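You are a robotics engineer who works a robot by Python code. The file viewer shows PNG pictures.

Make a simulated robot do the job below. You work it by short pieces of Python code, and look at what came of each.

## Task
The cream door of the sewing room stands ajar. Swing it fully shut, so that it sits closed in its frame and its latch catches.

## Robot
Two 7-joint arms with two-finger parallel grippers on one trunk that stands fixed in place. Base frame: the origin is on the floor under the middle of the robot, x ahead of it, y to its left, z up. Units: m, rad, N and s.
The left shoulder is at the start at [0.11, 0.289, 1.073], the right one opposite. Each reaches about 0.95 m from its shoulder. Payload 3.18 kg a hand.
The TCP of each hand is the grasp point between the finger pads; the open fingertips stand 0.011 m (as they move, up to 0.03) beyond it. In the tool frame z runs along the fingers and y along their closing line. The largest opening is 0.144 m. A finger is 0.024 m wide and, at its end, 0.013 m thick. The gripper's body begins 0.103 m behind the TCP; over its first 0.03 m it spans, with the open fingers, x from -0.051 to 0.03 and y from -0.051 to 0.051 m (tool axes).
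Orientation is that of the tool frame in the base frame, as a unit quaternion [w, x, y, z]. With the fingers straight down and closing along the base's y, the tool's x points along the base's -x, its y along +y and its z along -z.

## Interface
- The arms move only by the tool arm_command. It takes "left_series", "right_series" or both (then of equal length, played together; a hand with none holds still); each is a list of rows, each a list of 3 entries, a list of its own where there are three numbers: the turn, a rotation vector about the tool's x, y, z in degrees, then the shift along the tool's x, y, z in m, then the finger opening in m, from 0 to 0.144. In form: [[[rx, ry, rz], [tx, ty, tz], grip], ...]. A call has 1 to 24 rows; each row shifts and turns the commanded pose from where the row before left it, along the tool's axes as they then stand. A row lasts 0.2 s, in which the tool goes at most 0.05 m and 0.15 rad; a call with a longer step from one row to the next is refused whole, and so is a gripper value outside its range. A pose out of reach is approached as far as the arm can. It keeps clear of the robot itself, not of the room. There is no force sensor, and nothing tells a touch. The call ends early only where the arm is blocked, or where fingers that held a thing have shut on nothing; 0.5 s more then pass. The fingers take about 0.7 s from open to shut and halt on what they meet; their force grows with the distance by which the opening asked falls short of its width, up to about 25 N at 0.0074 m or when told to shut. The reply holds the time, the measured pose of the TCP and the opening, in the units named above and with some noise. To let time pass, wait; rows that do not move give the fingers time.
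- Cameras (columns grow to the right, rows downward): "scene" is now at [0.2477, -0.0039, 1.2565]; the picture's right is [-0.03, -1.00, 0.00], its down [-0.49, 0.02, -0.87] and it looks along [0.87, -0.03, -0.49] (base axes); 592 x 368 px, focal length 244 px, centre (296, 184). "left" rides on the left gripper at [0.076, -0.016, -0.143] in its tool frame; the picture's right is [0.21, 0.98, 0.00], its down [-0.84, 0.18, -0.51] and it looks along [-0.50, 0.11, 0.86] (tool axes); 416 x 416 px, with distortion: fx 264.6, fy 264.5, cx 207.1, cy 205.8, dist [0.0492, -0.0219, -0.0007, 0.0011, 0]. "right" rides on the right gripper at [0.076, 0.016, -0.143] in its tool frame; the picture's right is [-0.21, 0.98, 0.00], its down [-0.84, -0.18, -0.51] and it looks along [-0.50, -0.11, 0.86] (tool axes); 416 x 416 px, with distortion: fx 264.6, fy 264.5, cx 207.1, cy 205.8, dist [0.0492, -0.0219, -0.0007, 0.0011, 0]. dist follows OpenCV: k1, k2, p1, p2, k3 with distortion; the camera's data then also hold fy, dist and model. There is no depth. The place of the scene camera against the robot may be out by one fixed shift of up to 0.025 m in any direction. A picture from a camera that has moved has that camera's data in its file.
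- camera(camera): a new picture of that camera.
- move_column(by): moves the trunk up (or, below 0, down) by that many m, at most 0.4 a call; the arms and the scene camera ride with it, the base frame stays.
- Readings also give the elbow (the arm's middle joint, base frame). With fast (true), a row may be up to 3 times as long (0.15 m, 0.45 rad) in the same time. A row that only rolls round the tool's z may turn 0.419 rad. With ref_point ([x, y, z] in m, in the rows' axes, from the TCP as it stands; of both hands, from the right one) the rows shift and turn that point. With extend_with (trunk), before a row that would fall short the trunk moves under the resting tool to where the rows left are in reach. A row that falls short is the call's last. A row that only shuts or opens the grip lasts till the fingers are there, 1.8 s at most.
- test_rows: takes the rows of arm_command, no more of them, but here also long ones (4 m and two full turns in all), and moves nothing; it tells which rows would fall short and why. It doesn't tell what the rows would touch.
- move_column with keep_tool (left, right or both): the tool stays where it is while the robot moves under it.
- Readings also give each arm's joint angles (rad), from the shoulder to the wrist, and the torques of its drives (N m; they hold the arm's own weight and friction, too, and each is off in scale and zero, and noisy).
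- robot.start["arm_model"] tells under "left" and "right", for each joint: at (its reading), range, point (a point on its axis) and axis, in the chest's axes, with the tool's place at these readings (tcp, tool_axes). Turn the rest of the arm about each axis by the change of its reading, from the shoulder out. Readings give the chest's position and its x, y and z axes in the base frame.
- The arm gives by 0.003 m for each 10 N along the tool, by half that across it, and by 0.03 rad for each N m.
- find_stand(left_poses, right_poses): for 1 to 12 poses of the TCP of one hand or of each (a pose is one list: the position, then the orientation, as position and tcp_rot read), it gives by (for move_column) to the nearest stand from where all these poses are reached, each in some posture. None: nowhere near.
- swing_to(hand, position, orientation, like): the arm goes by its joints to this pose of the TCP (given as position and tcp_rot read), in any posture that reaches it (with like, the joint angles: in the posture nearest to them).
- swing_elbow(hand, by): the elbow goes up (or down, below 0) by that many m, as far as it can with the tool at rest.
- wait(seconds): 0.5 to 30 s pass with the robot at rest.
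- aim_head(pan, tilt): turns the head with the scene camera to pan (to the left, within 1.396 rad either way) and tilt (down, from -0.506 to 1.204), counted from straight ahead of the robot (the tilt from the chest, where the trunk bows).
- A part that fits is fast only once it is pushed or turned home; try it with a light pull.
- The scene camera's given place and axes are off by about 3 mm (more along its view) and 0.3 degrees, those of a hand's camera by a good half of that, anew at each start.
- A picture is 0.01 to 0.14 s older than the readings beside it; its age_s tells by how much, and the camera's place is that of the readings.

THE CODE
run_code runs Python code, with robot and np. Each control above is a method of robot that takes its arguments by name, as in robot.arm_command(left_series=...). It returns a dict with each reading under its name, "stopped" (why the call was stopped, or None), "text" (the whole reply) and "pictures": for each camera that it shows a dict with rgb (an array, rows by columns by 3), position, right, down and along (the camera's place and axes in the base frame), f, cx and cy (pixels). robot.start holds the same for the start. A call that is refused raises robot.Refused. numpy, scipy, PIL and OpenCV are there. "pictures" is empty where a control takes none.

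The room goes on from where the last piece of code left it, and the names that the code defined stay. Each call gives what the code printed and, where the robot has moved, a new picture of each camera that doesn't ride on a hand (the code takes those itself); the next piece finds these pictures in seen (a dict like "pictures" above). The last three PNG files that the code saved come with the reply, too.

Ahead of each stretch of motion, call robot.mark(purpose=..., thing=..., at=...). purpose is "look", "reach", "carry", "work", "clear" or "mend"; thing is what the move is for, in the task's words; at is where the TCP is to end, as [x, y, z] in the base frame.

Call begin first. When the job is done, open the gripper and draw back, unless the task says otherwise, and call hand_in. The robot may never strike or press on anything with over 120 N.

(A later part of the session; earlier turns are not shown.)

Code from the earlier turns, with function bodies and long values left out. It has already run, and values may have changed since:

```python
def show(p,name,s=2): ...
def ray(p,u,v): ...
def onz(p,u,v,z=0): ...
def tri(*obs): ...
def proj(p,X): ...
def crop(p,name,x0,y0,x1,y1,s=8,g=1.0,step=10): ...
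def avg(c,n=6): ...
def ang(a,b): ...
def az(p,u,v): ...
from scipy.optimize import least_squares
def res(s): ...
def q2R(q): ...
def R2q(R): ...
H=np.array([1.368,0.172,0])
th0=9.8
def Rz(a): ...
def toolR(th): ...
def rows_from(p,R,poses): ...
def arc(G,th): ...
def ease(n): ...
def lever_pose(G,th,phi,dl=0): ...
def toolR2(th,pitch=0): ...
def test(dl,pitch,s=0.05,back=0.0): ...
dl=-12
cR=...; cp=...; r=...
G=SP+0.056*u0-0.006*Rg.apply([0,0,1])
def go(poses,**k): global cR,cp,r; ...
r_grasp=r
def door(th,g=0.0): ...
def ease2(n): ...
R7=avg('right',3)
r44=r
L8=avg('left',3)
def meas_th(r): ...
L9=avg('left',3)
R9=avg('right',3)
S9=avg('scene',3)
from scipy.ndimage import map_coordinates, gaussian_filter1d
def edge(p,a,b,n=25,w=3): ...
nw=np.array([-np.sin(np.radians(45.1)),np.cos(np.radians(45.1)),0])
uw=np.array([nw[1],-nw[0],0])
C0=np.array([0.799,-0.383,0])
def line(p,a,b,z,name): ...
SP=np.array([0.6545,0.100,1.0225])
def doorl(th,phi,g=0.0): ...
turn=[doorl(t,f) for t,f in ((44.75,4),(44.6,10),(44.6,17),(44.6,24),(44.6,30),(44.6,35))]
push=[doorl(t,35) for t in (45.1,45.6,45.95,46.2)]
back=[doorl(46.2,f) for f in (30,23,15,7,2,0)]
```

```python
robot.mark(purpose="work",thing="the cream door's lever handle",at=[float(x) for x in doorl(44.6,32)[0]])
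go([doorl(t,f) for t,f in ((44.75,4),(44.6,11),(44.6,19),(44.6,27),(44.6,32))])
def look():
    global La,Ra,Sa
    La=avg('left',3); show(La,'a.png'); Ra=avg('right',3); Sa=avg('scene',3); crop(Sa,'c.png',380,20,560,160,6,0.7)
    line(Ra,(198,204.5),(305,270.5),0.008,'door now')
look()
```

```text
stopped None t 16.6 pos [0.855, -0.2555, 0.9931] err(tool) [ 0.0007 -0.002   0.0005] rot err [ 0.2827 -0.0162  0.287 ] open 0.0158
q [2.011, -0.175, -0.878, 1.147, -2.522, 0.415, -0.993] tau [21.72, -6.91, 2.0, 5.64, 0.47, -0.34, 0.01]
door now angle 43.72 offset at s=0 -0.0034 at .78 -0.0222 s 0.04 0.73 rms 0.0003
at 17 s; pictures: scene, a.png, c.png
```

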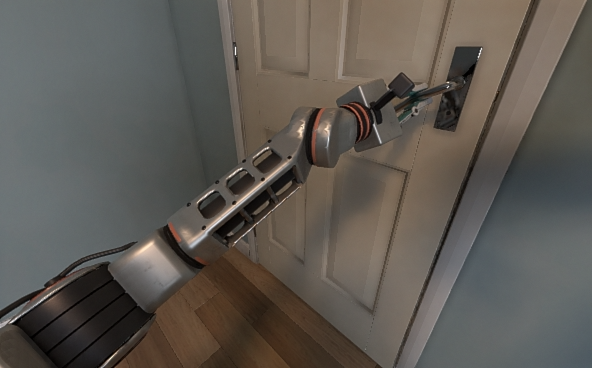

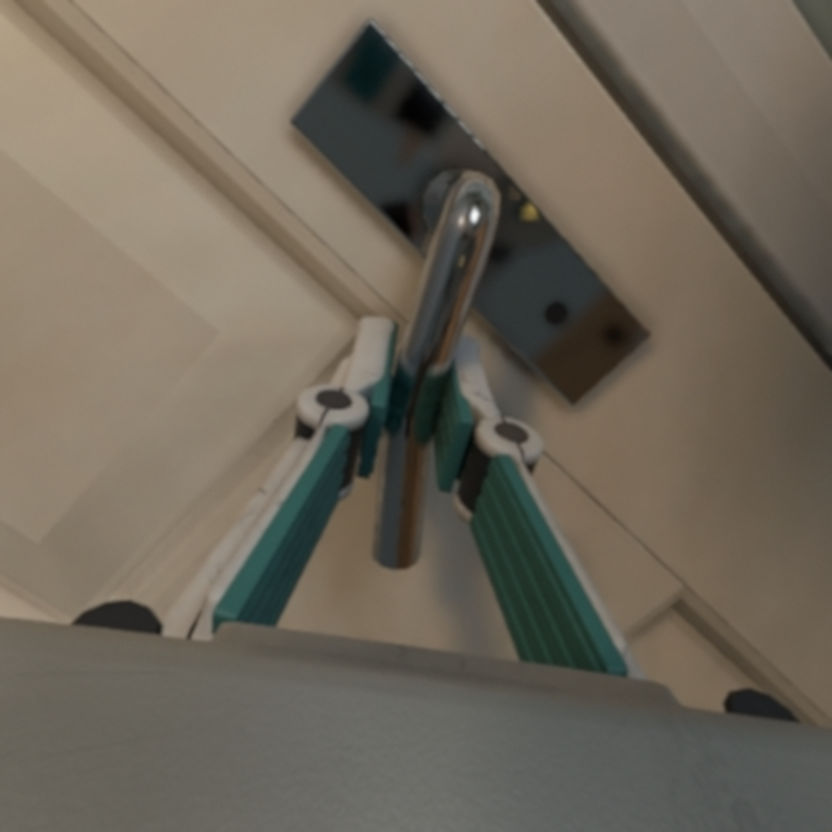

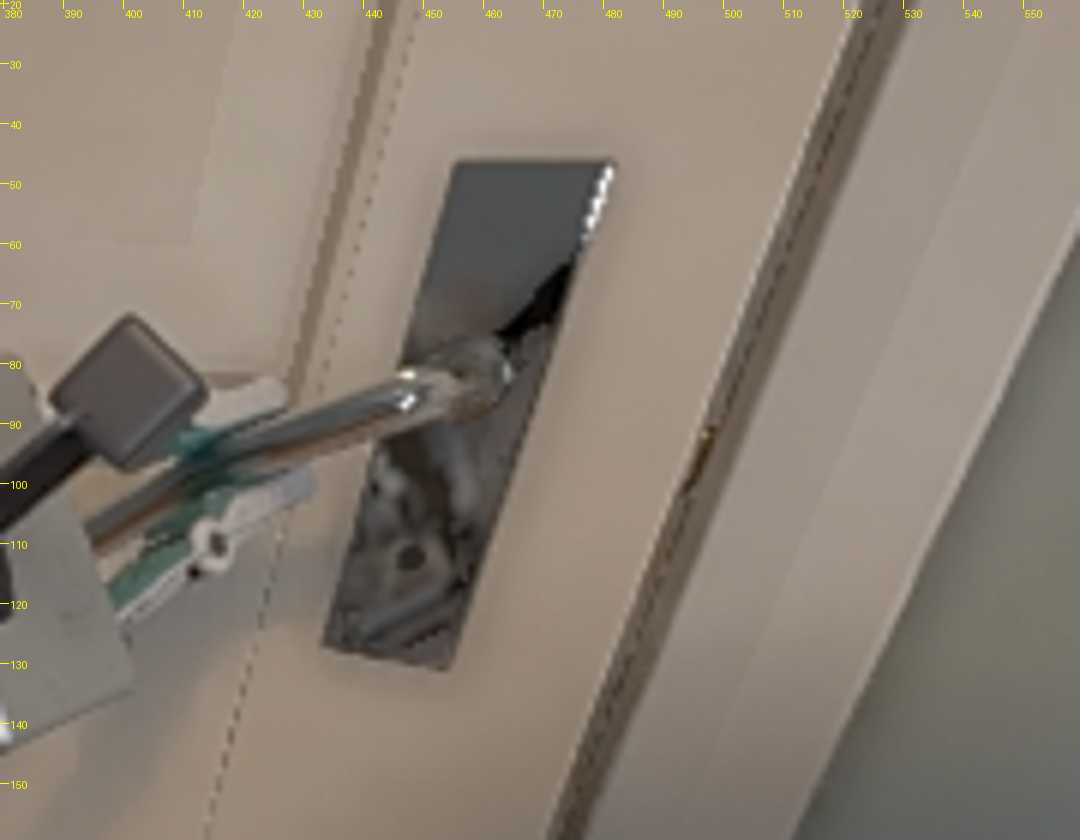

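```python
line(Ra,(30,103),(178,191.5),0,'baseboard before')
push=[doorl(t,32) for t in (45.05,45.5,45.85,46.1)]
t=robot.test_rows(left_series=rows_from(cp,cR,push+[doorl(46.1,f) for f in (27,19,11,4,0)]))['text']; print(t)
robot.mark(purpose="work",thing="the cream door",at=[float(x) for x in push[-1][0]])
go(push)
def look():
    global La,Ra,Sa
    La=avg('left',3); show(La,'a.png'); Ra=avg('right',6); Sa=avg('scene',3); crop(Sa,'c.png',380,20,560,160,6,0.7); crop(Ra,'b.png',150,170,330,290,6,0.7)
    line(Ra,(30,103),(178,191.5),0,'baseboard'); line(Ra,(198,206.5),(305,270.5),0.008,'door now')
look()
```

```text
baseboard before angle 44.97 offset at s=0 -0.0029 at .78 -0.0046 s -0.8 -0.08 rms 0.0003
every row is in reach
stopped None t 18.7 pos [0.8638, -0.2659, 0.9934] err(tool) [ 0.0015 -0.0024 -0.0033] rot err [0.1687 0.2232 0.25  ] open 0.0158
q [2.103, -0.164, -1.023, 1.072, -2.623, 0.319, -0.696] tau [21.1, -8.29, 2.93, 3.83, 0.16, -0.28, 0.04]
baseboard angle 45.08 offset at s=0 0.0012 at .78 0.0009 s -0.8 -0.08 rms 0.0002
door now angle 45.04 offset at s=0 -0.0159 at .78 -0.0167 s 0.05 0.73 rms 0.0003
at 19 s; pictures: scene, a.png, c.png, b.png
```

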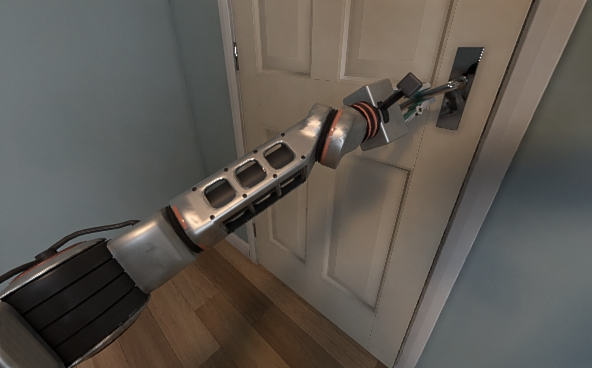

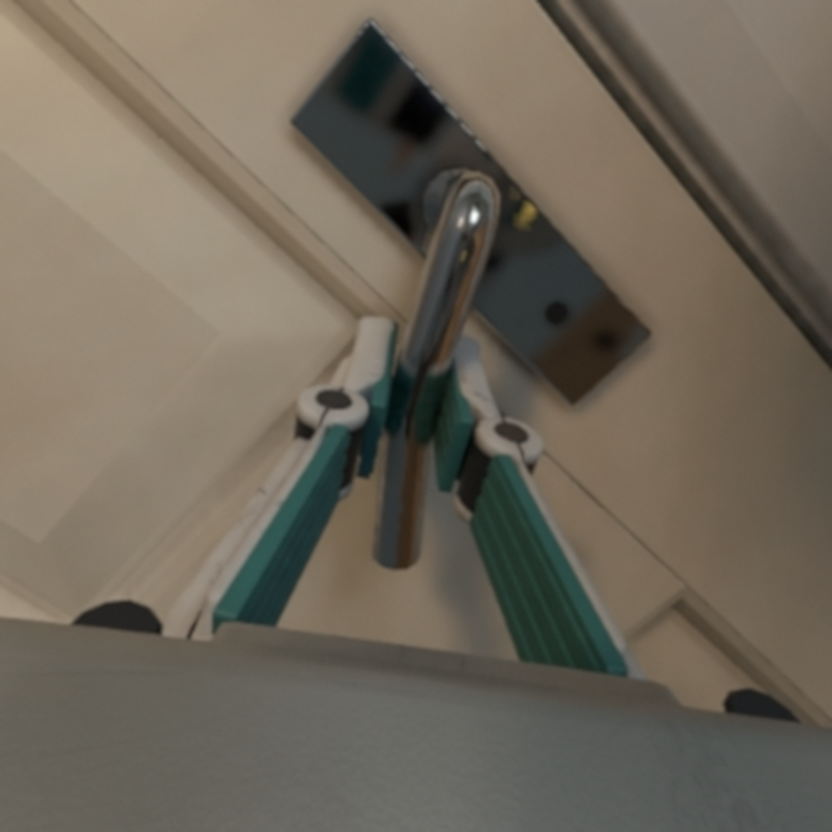

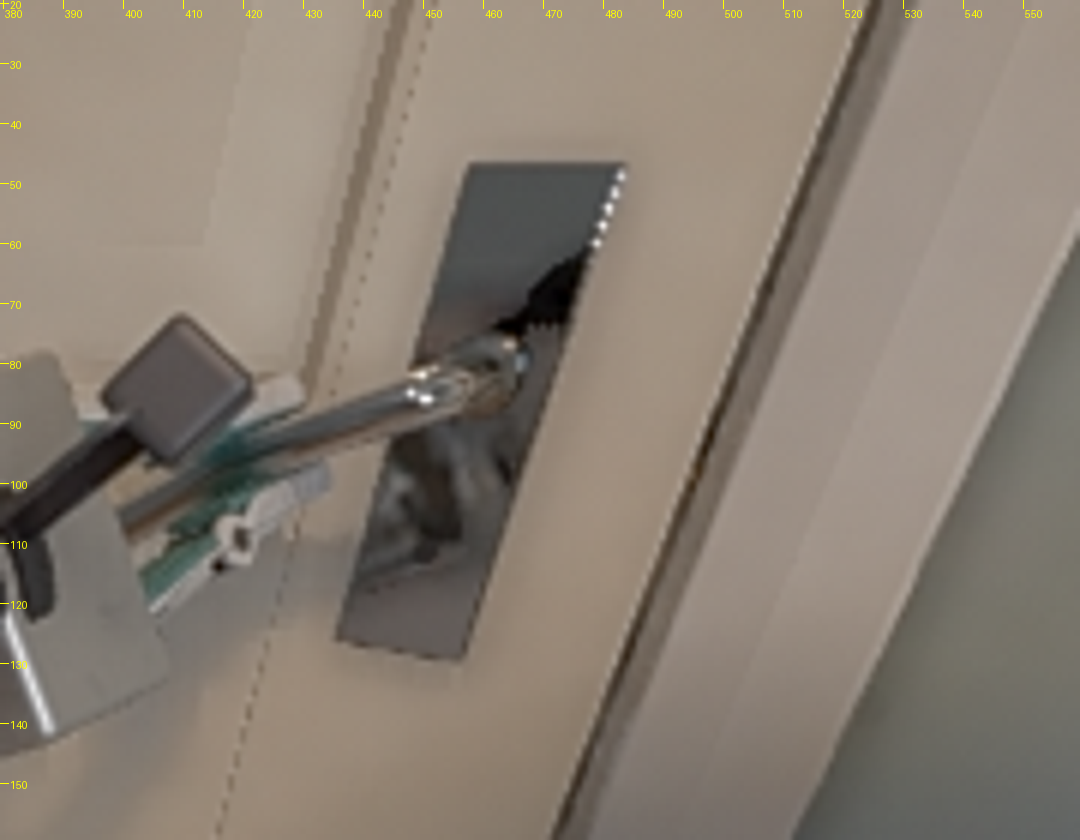

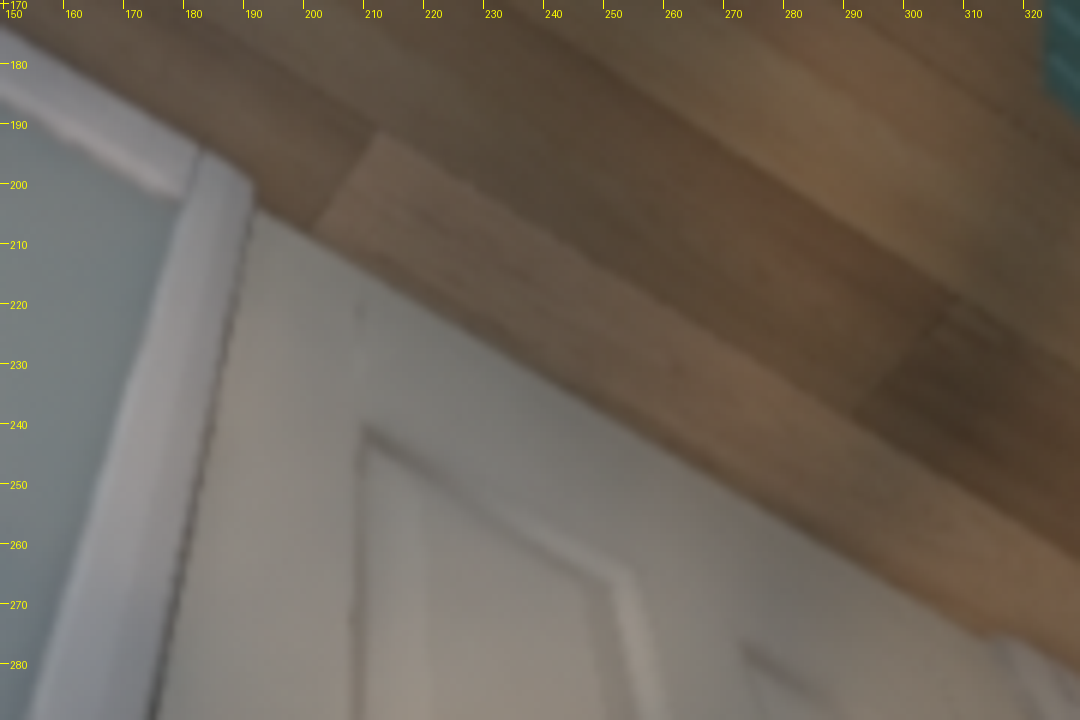

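```python
back=[doorl(46.15,f) for f in (27,19,11,4,0)]
print(robot.test_rows(left_series=rows_from(cp,cR,back))['text'])
robot.mark(purpose="work",thing="the cream door's lever handle",at=[float(x) for x in back[-1][0]])
go(back); r_home=r; print(meas_th(r))
look()
```

```text
every row is in reach
stopped None t 20.3 pos [0.8682, -0.2618, 1.0221] err(tool) [ 0.0032 -0.0001 -0.0032] rot err [ 0.042   0.2781 -0.691 ] open 0.0159
q [2.466, -0.079, -1.475, 1.014, -2.332, 0.209, -0.862] tau [27.23, 0.95, 7.78, -4.25, -0.83, -1.04, -0.44]
45.76242658922364
baseboard angle 45.06 offset at s=0 0.001 at .78 0.0005 s -0.8 -0.08 rms 0.0002
door now angle 45.04 offset at s=0 -0.0162 at .78 -0.017 s 0.05 0.73 rms 0.0003
at 20 s; pictures: scene, a.png, c.png, b.png
```

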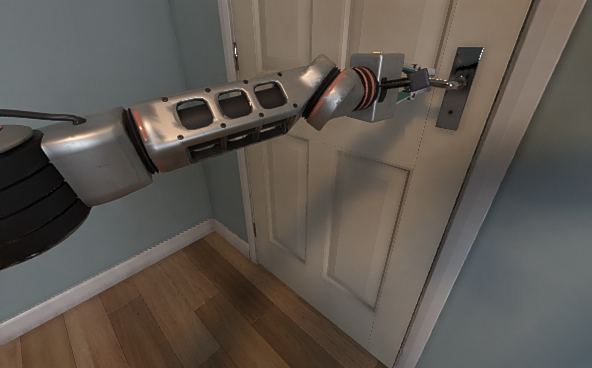

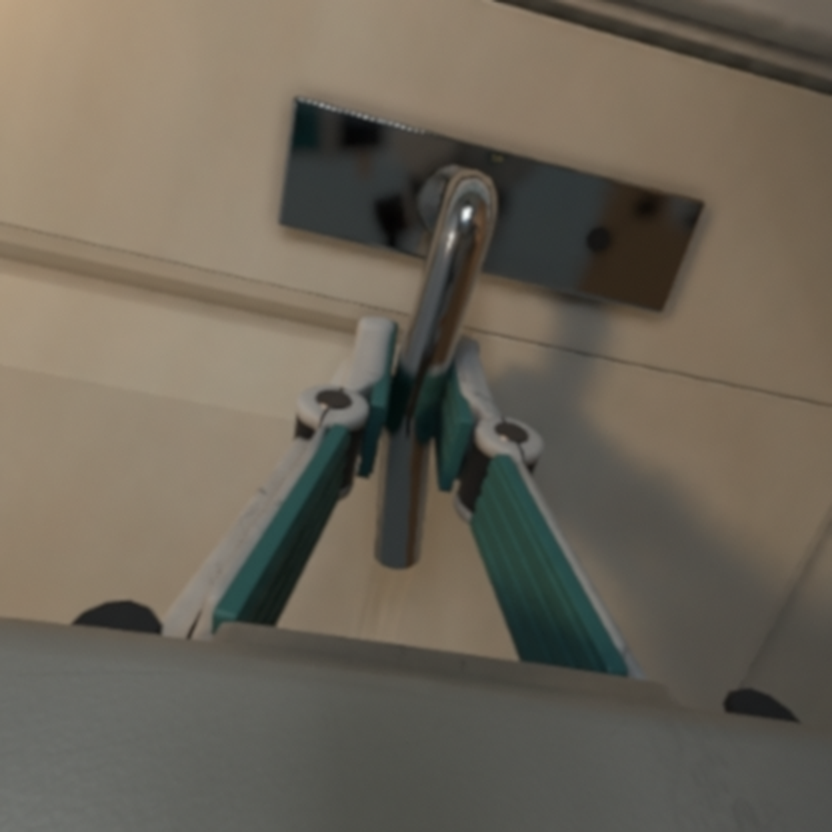

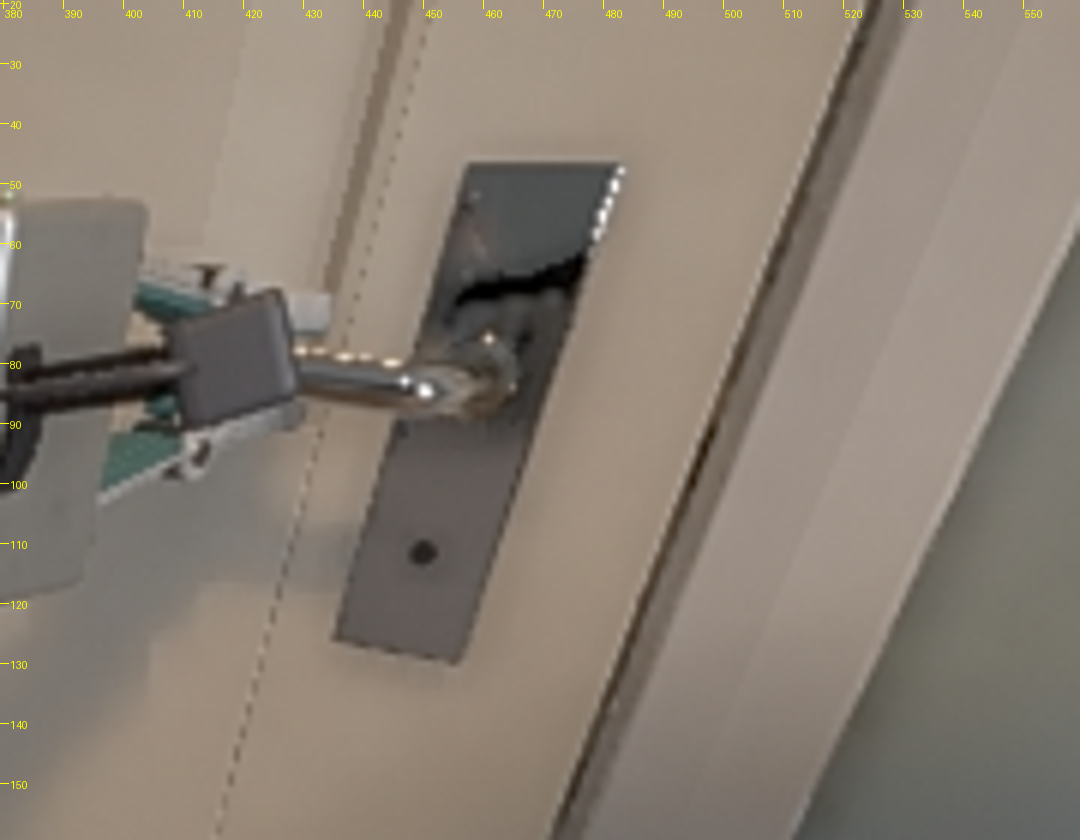

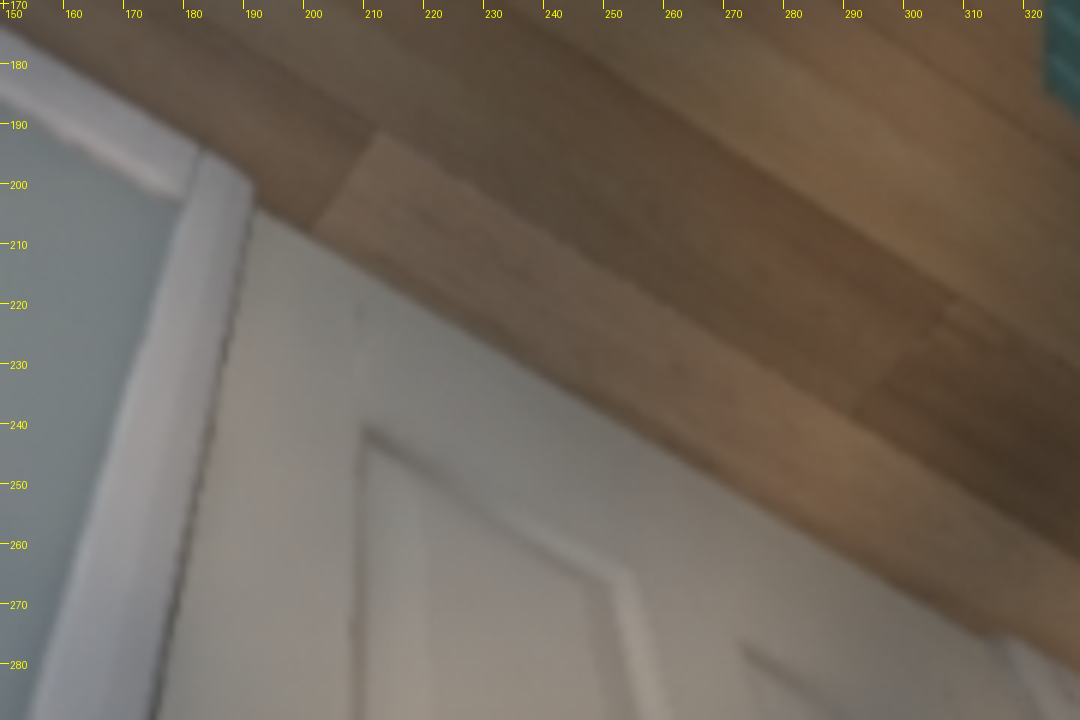

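```python
pull=[doorl(t,0) for t in (45.7,45.3,45.05)]
robot.mark(purpose="work",thing="the cream door's latch (light pull to check)",at=[float(x) for x in pull[-1][0]])
go(pull); print(meas_th(r))
look()
```

```text
stopped None t 21.4 pos [0.8663, -0.2578, 1.0236] err(tool) [ 0.001  -0.0016  0.005 ] rot err [-0.0777  0.2024  0.023 ] open 0.0159
q [2.491, -0.058, -1.513, 1.035, -2.271, 0.175, -0.871] tau [24.38, 3.47, 6.54, 0.72, -0.2, -0.81, -0.19]
45.39241527182698
baseboard angle 45.09 offset at s=0 0.0003 at .78 0.0001 s -0.8 -0.08 rms 0.0003
door now angle 44.88 offset at s=0 -0.0146 at .78 -0.0176 s 0.05 0.73 rms 0.0004
at 21 s; pictures: scene, a.png, c.png, b.png
```

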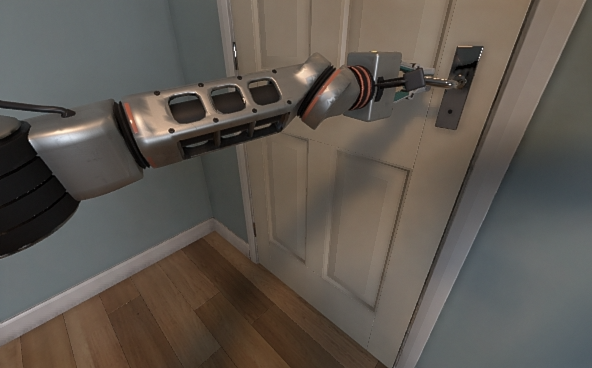

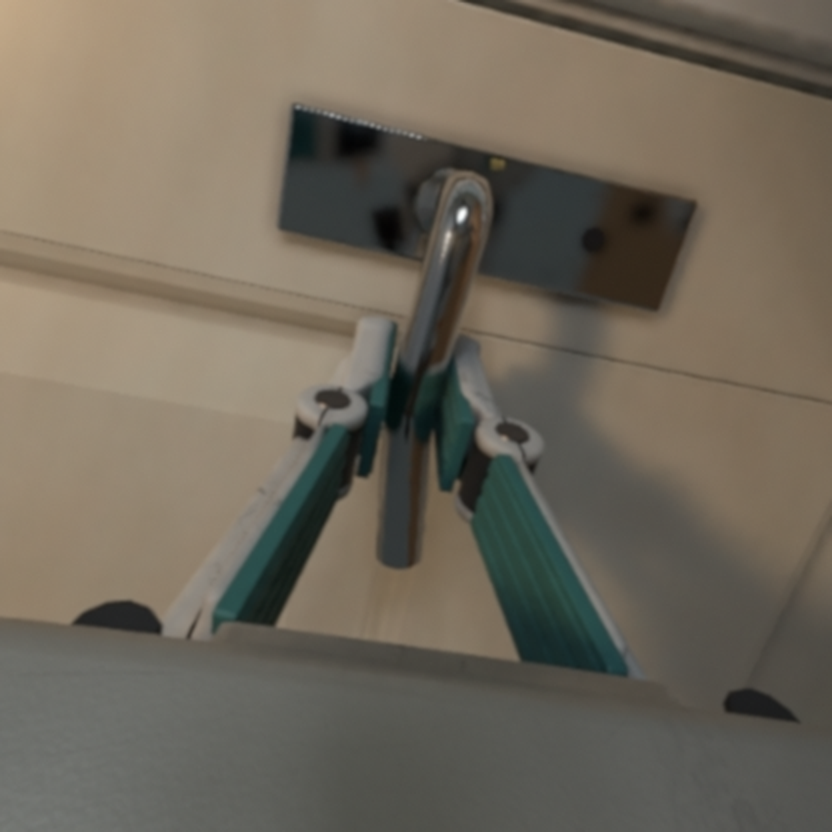

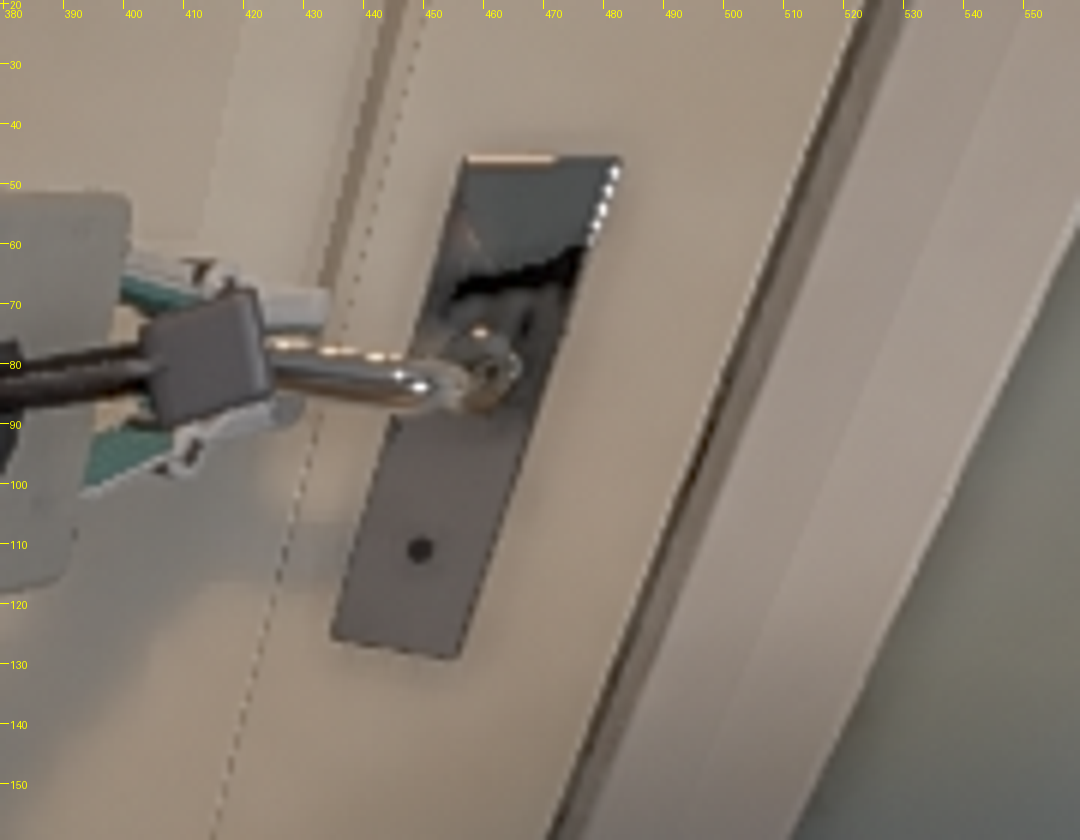

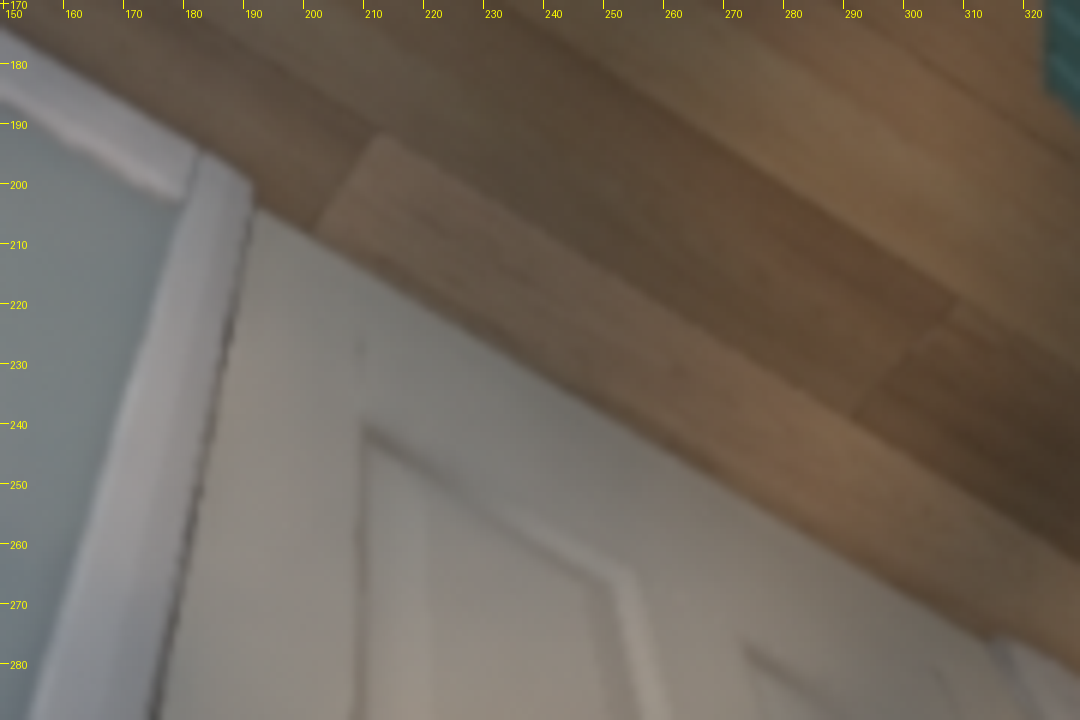

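```python
p1,R1,_=doorl(45.6,0); zb=-R1.apply([0,0,1])
out=[(p1,R1,0.0),(p1,R1,0.07)]+[(p1+zb*d,R1,g) for d,g in ((0.012,0.075),(0.035,0.085),(0.07,0.1),(0.11,0.115),(0.145,0.13),(0.17,0.144),(0.18,0.144))]
t=robot.test_rows(left_series=rows_from(cp,cR,out))['text']; print(t)
if 'every row' in t:
    robot.mark(purpose="clear",thing="the cream door's lever handle",at=[float(x) for x in out[-1][0]])
    go(out); look()
```

```text
every row is in reach
stopped None t 24.2 pos [0.7676, -0.1084, 1.0227] err(tool) [ 0.0013 -0.0007 -0.0003] rot err [ 0.0702 -0.0158  0.2327] open 0.1442
q [2.314, 0.422, -1.269, 1.805, -2.67, 0.562, -0.791] tau [23.12, -0.17, 8.49, -0.88, -0.34, -0.96, 0.0]
baseboard angle 45.08 offset at s=0 -0.0011 at .78 -0.0014 s -0.8 -0.08 rms 0.0002
door now angle 44.88 offset at s=0 -0.0159 at .78 -0.0188 s 0.05 0.73 rms 0.0004
at 24 s; pictures: scene, a.png, c.png, b.png
```

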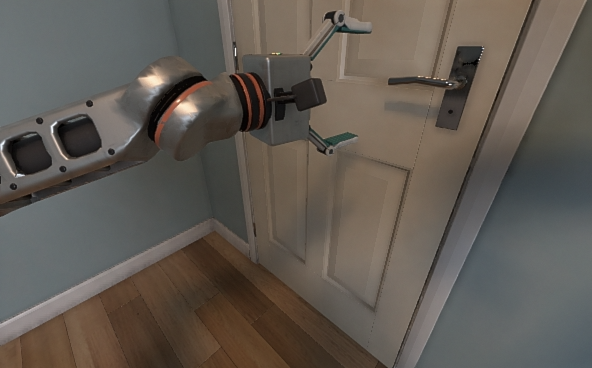

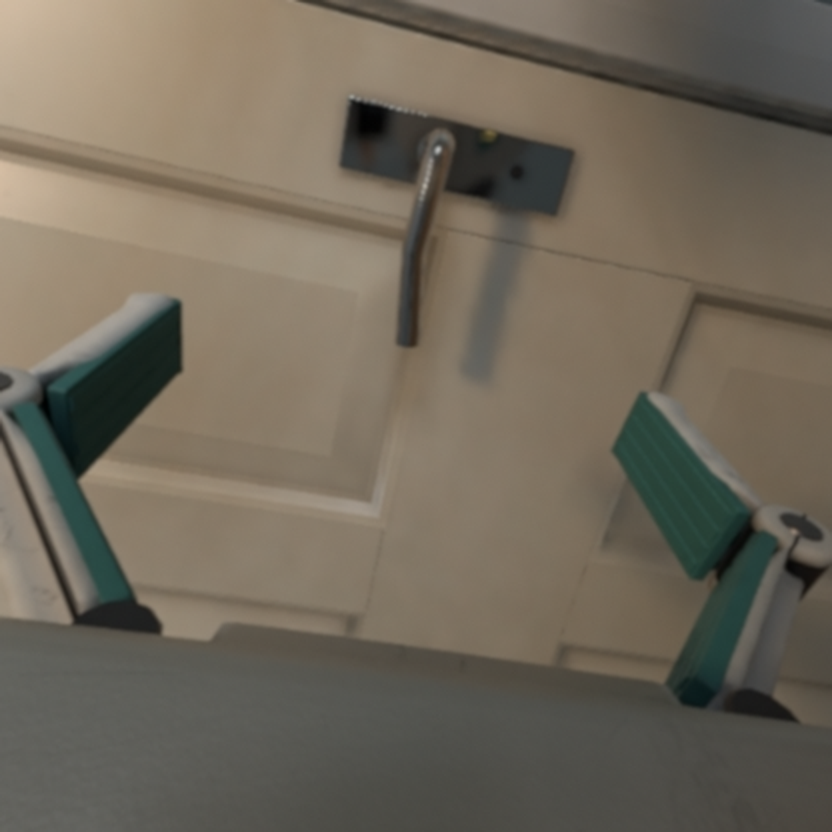

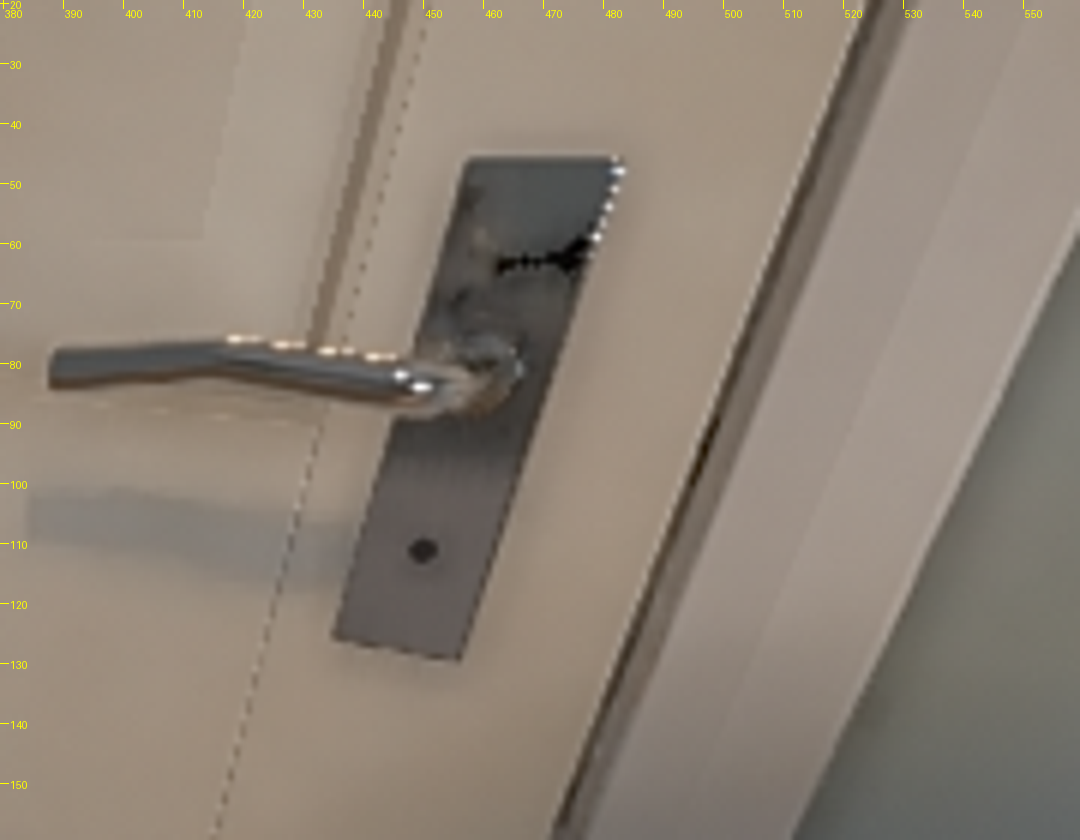

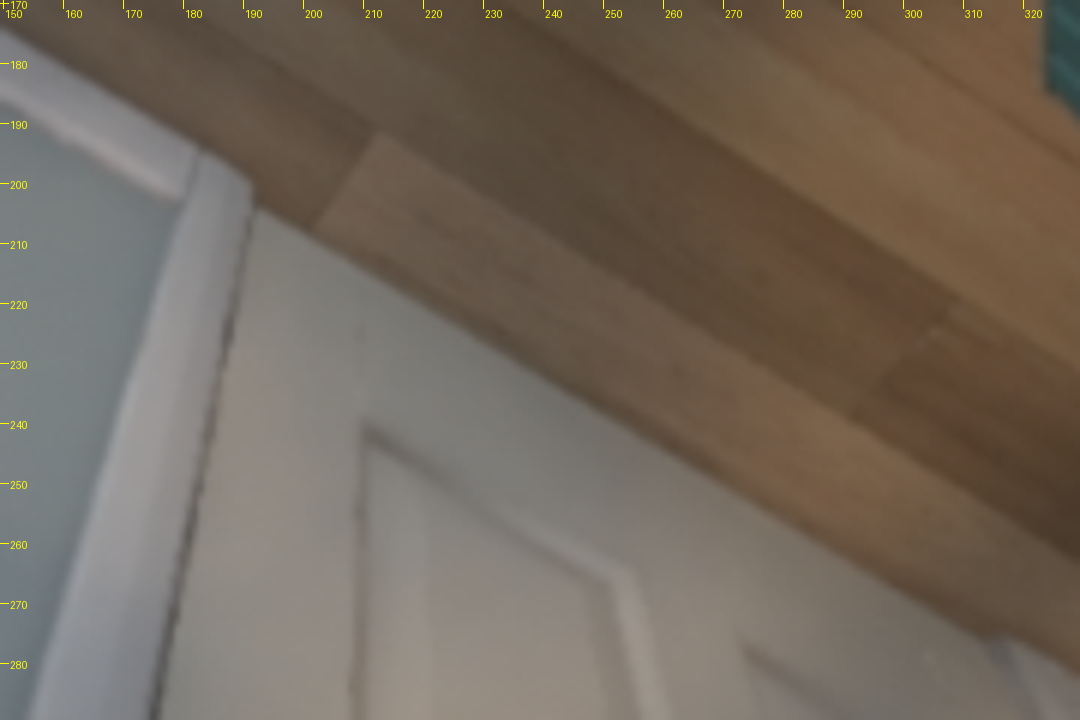

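Request:
hand_in()

```text
Handed in.
```

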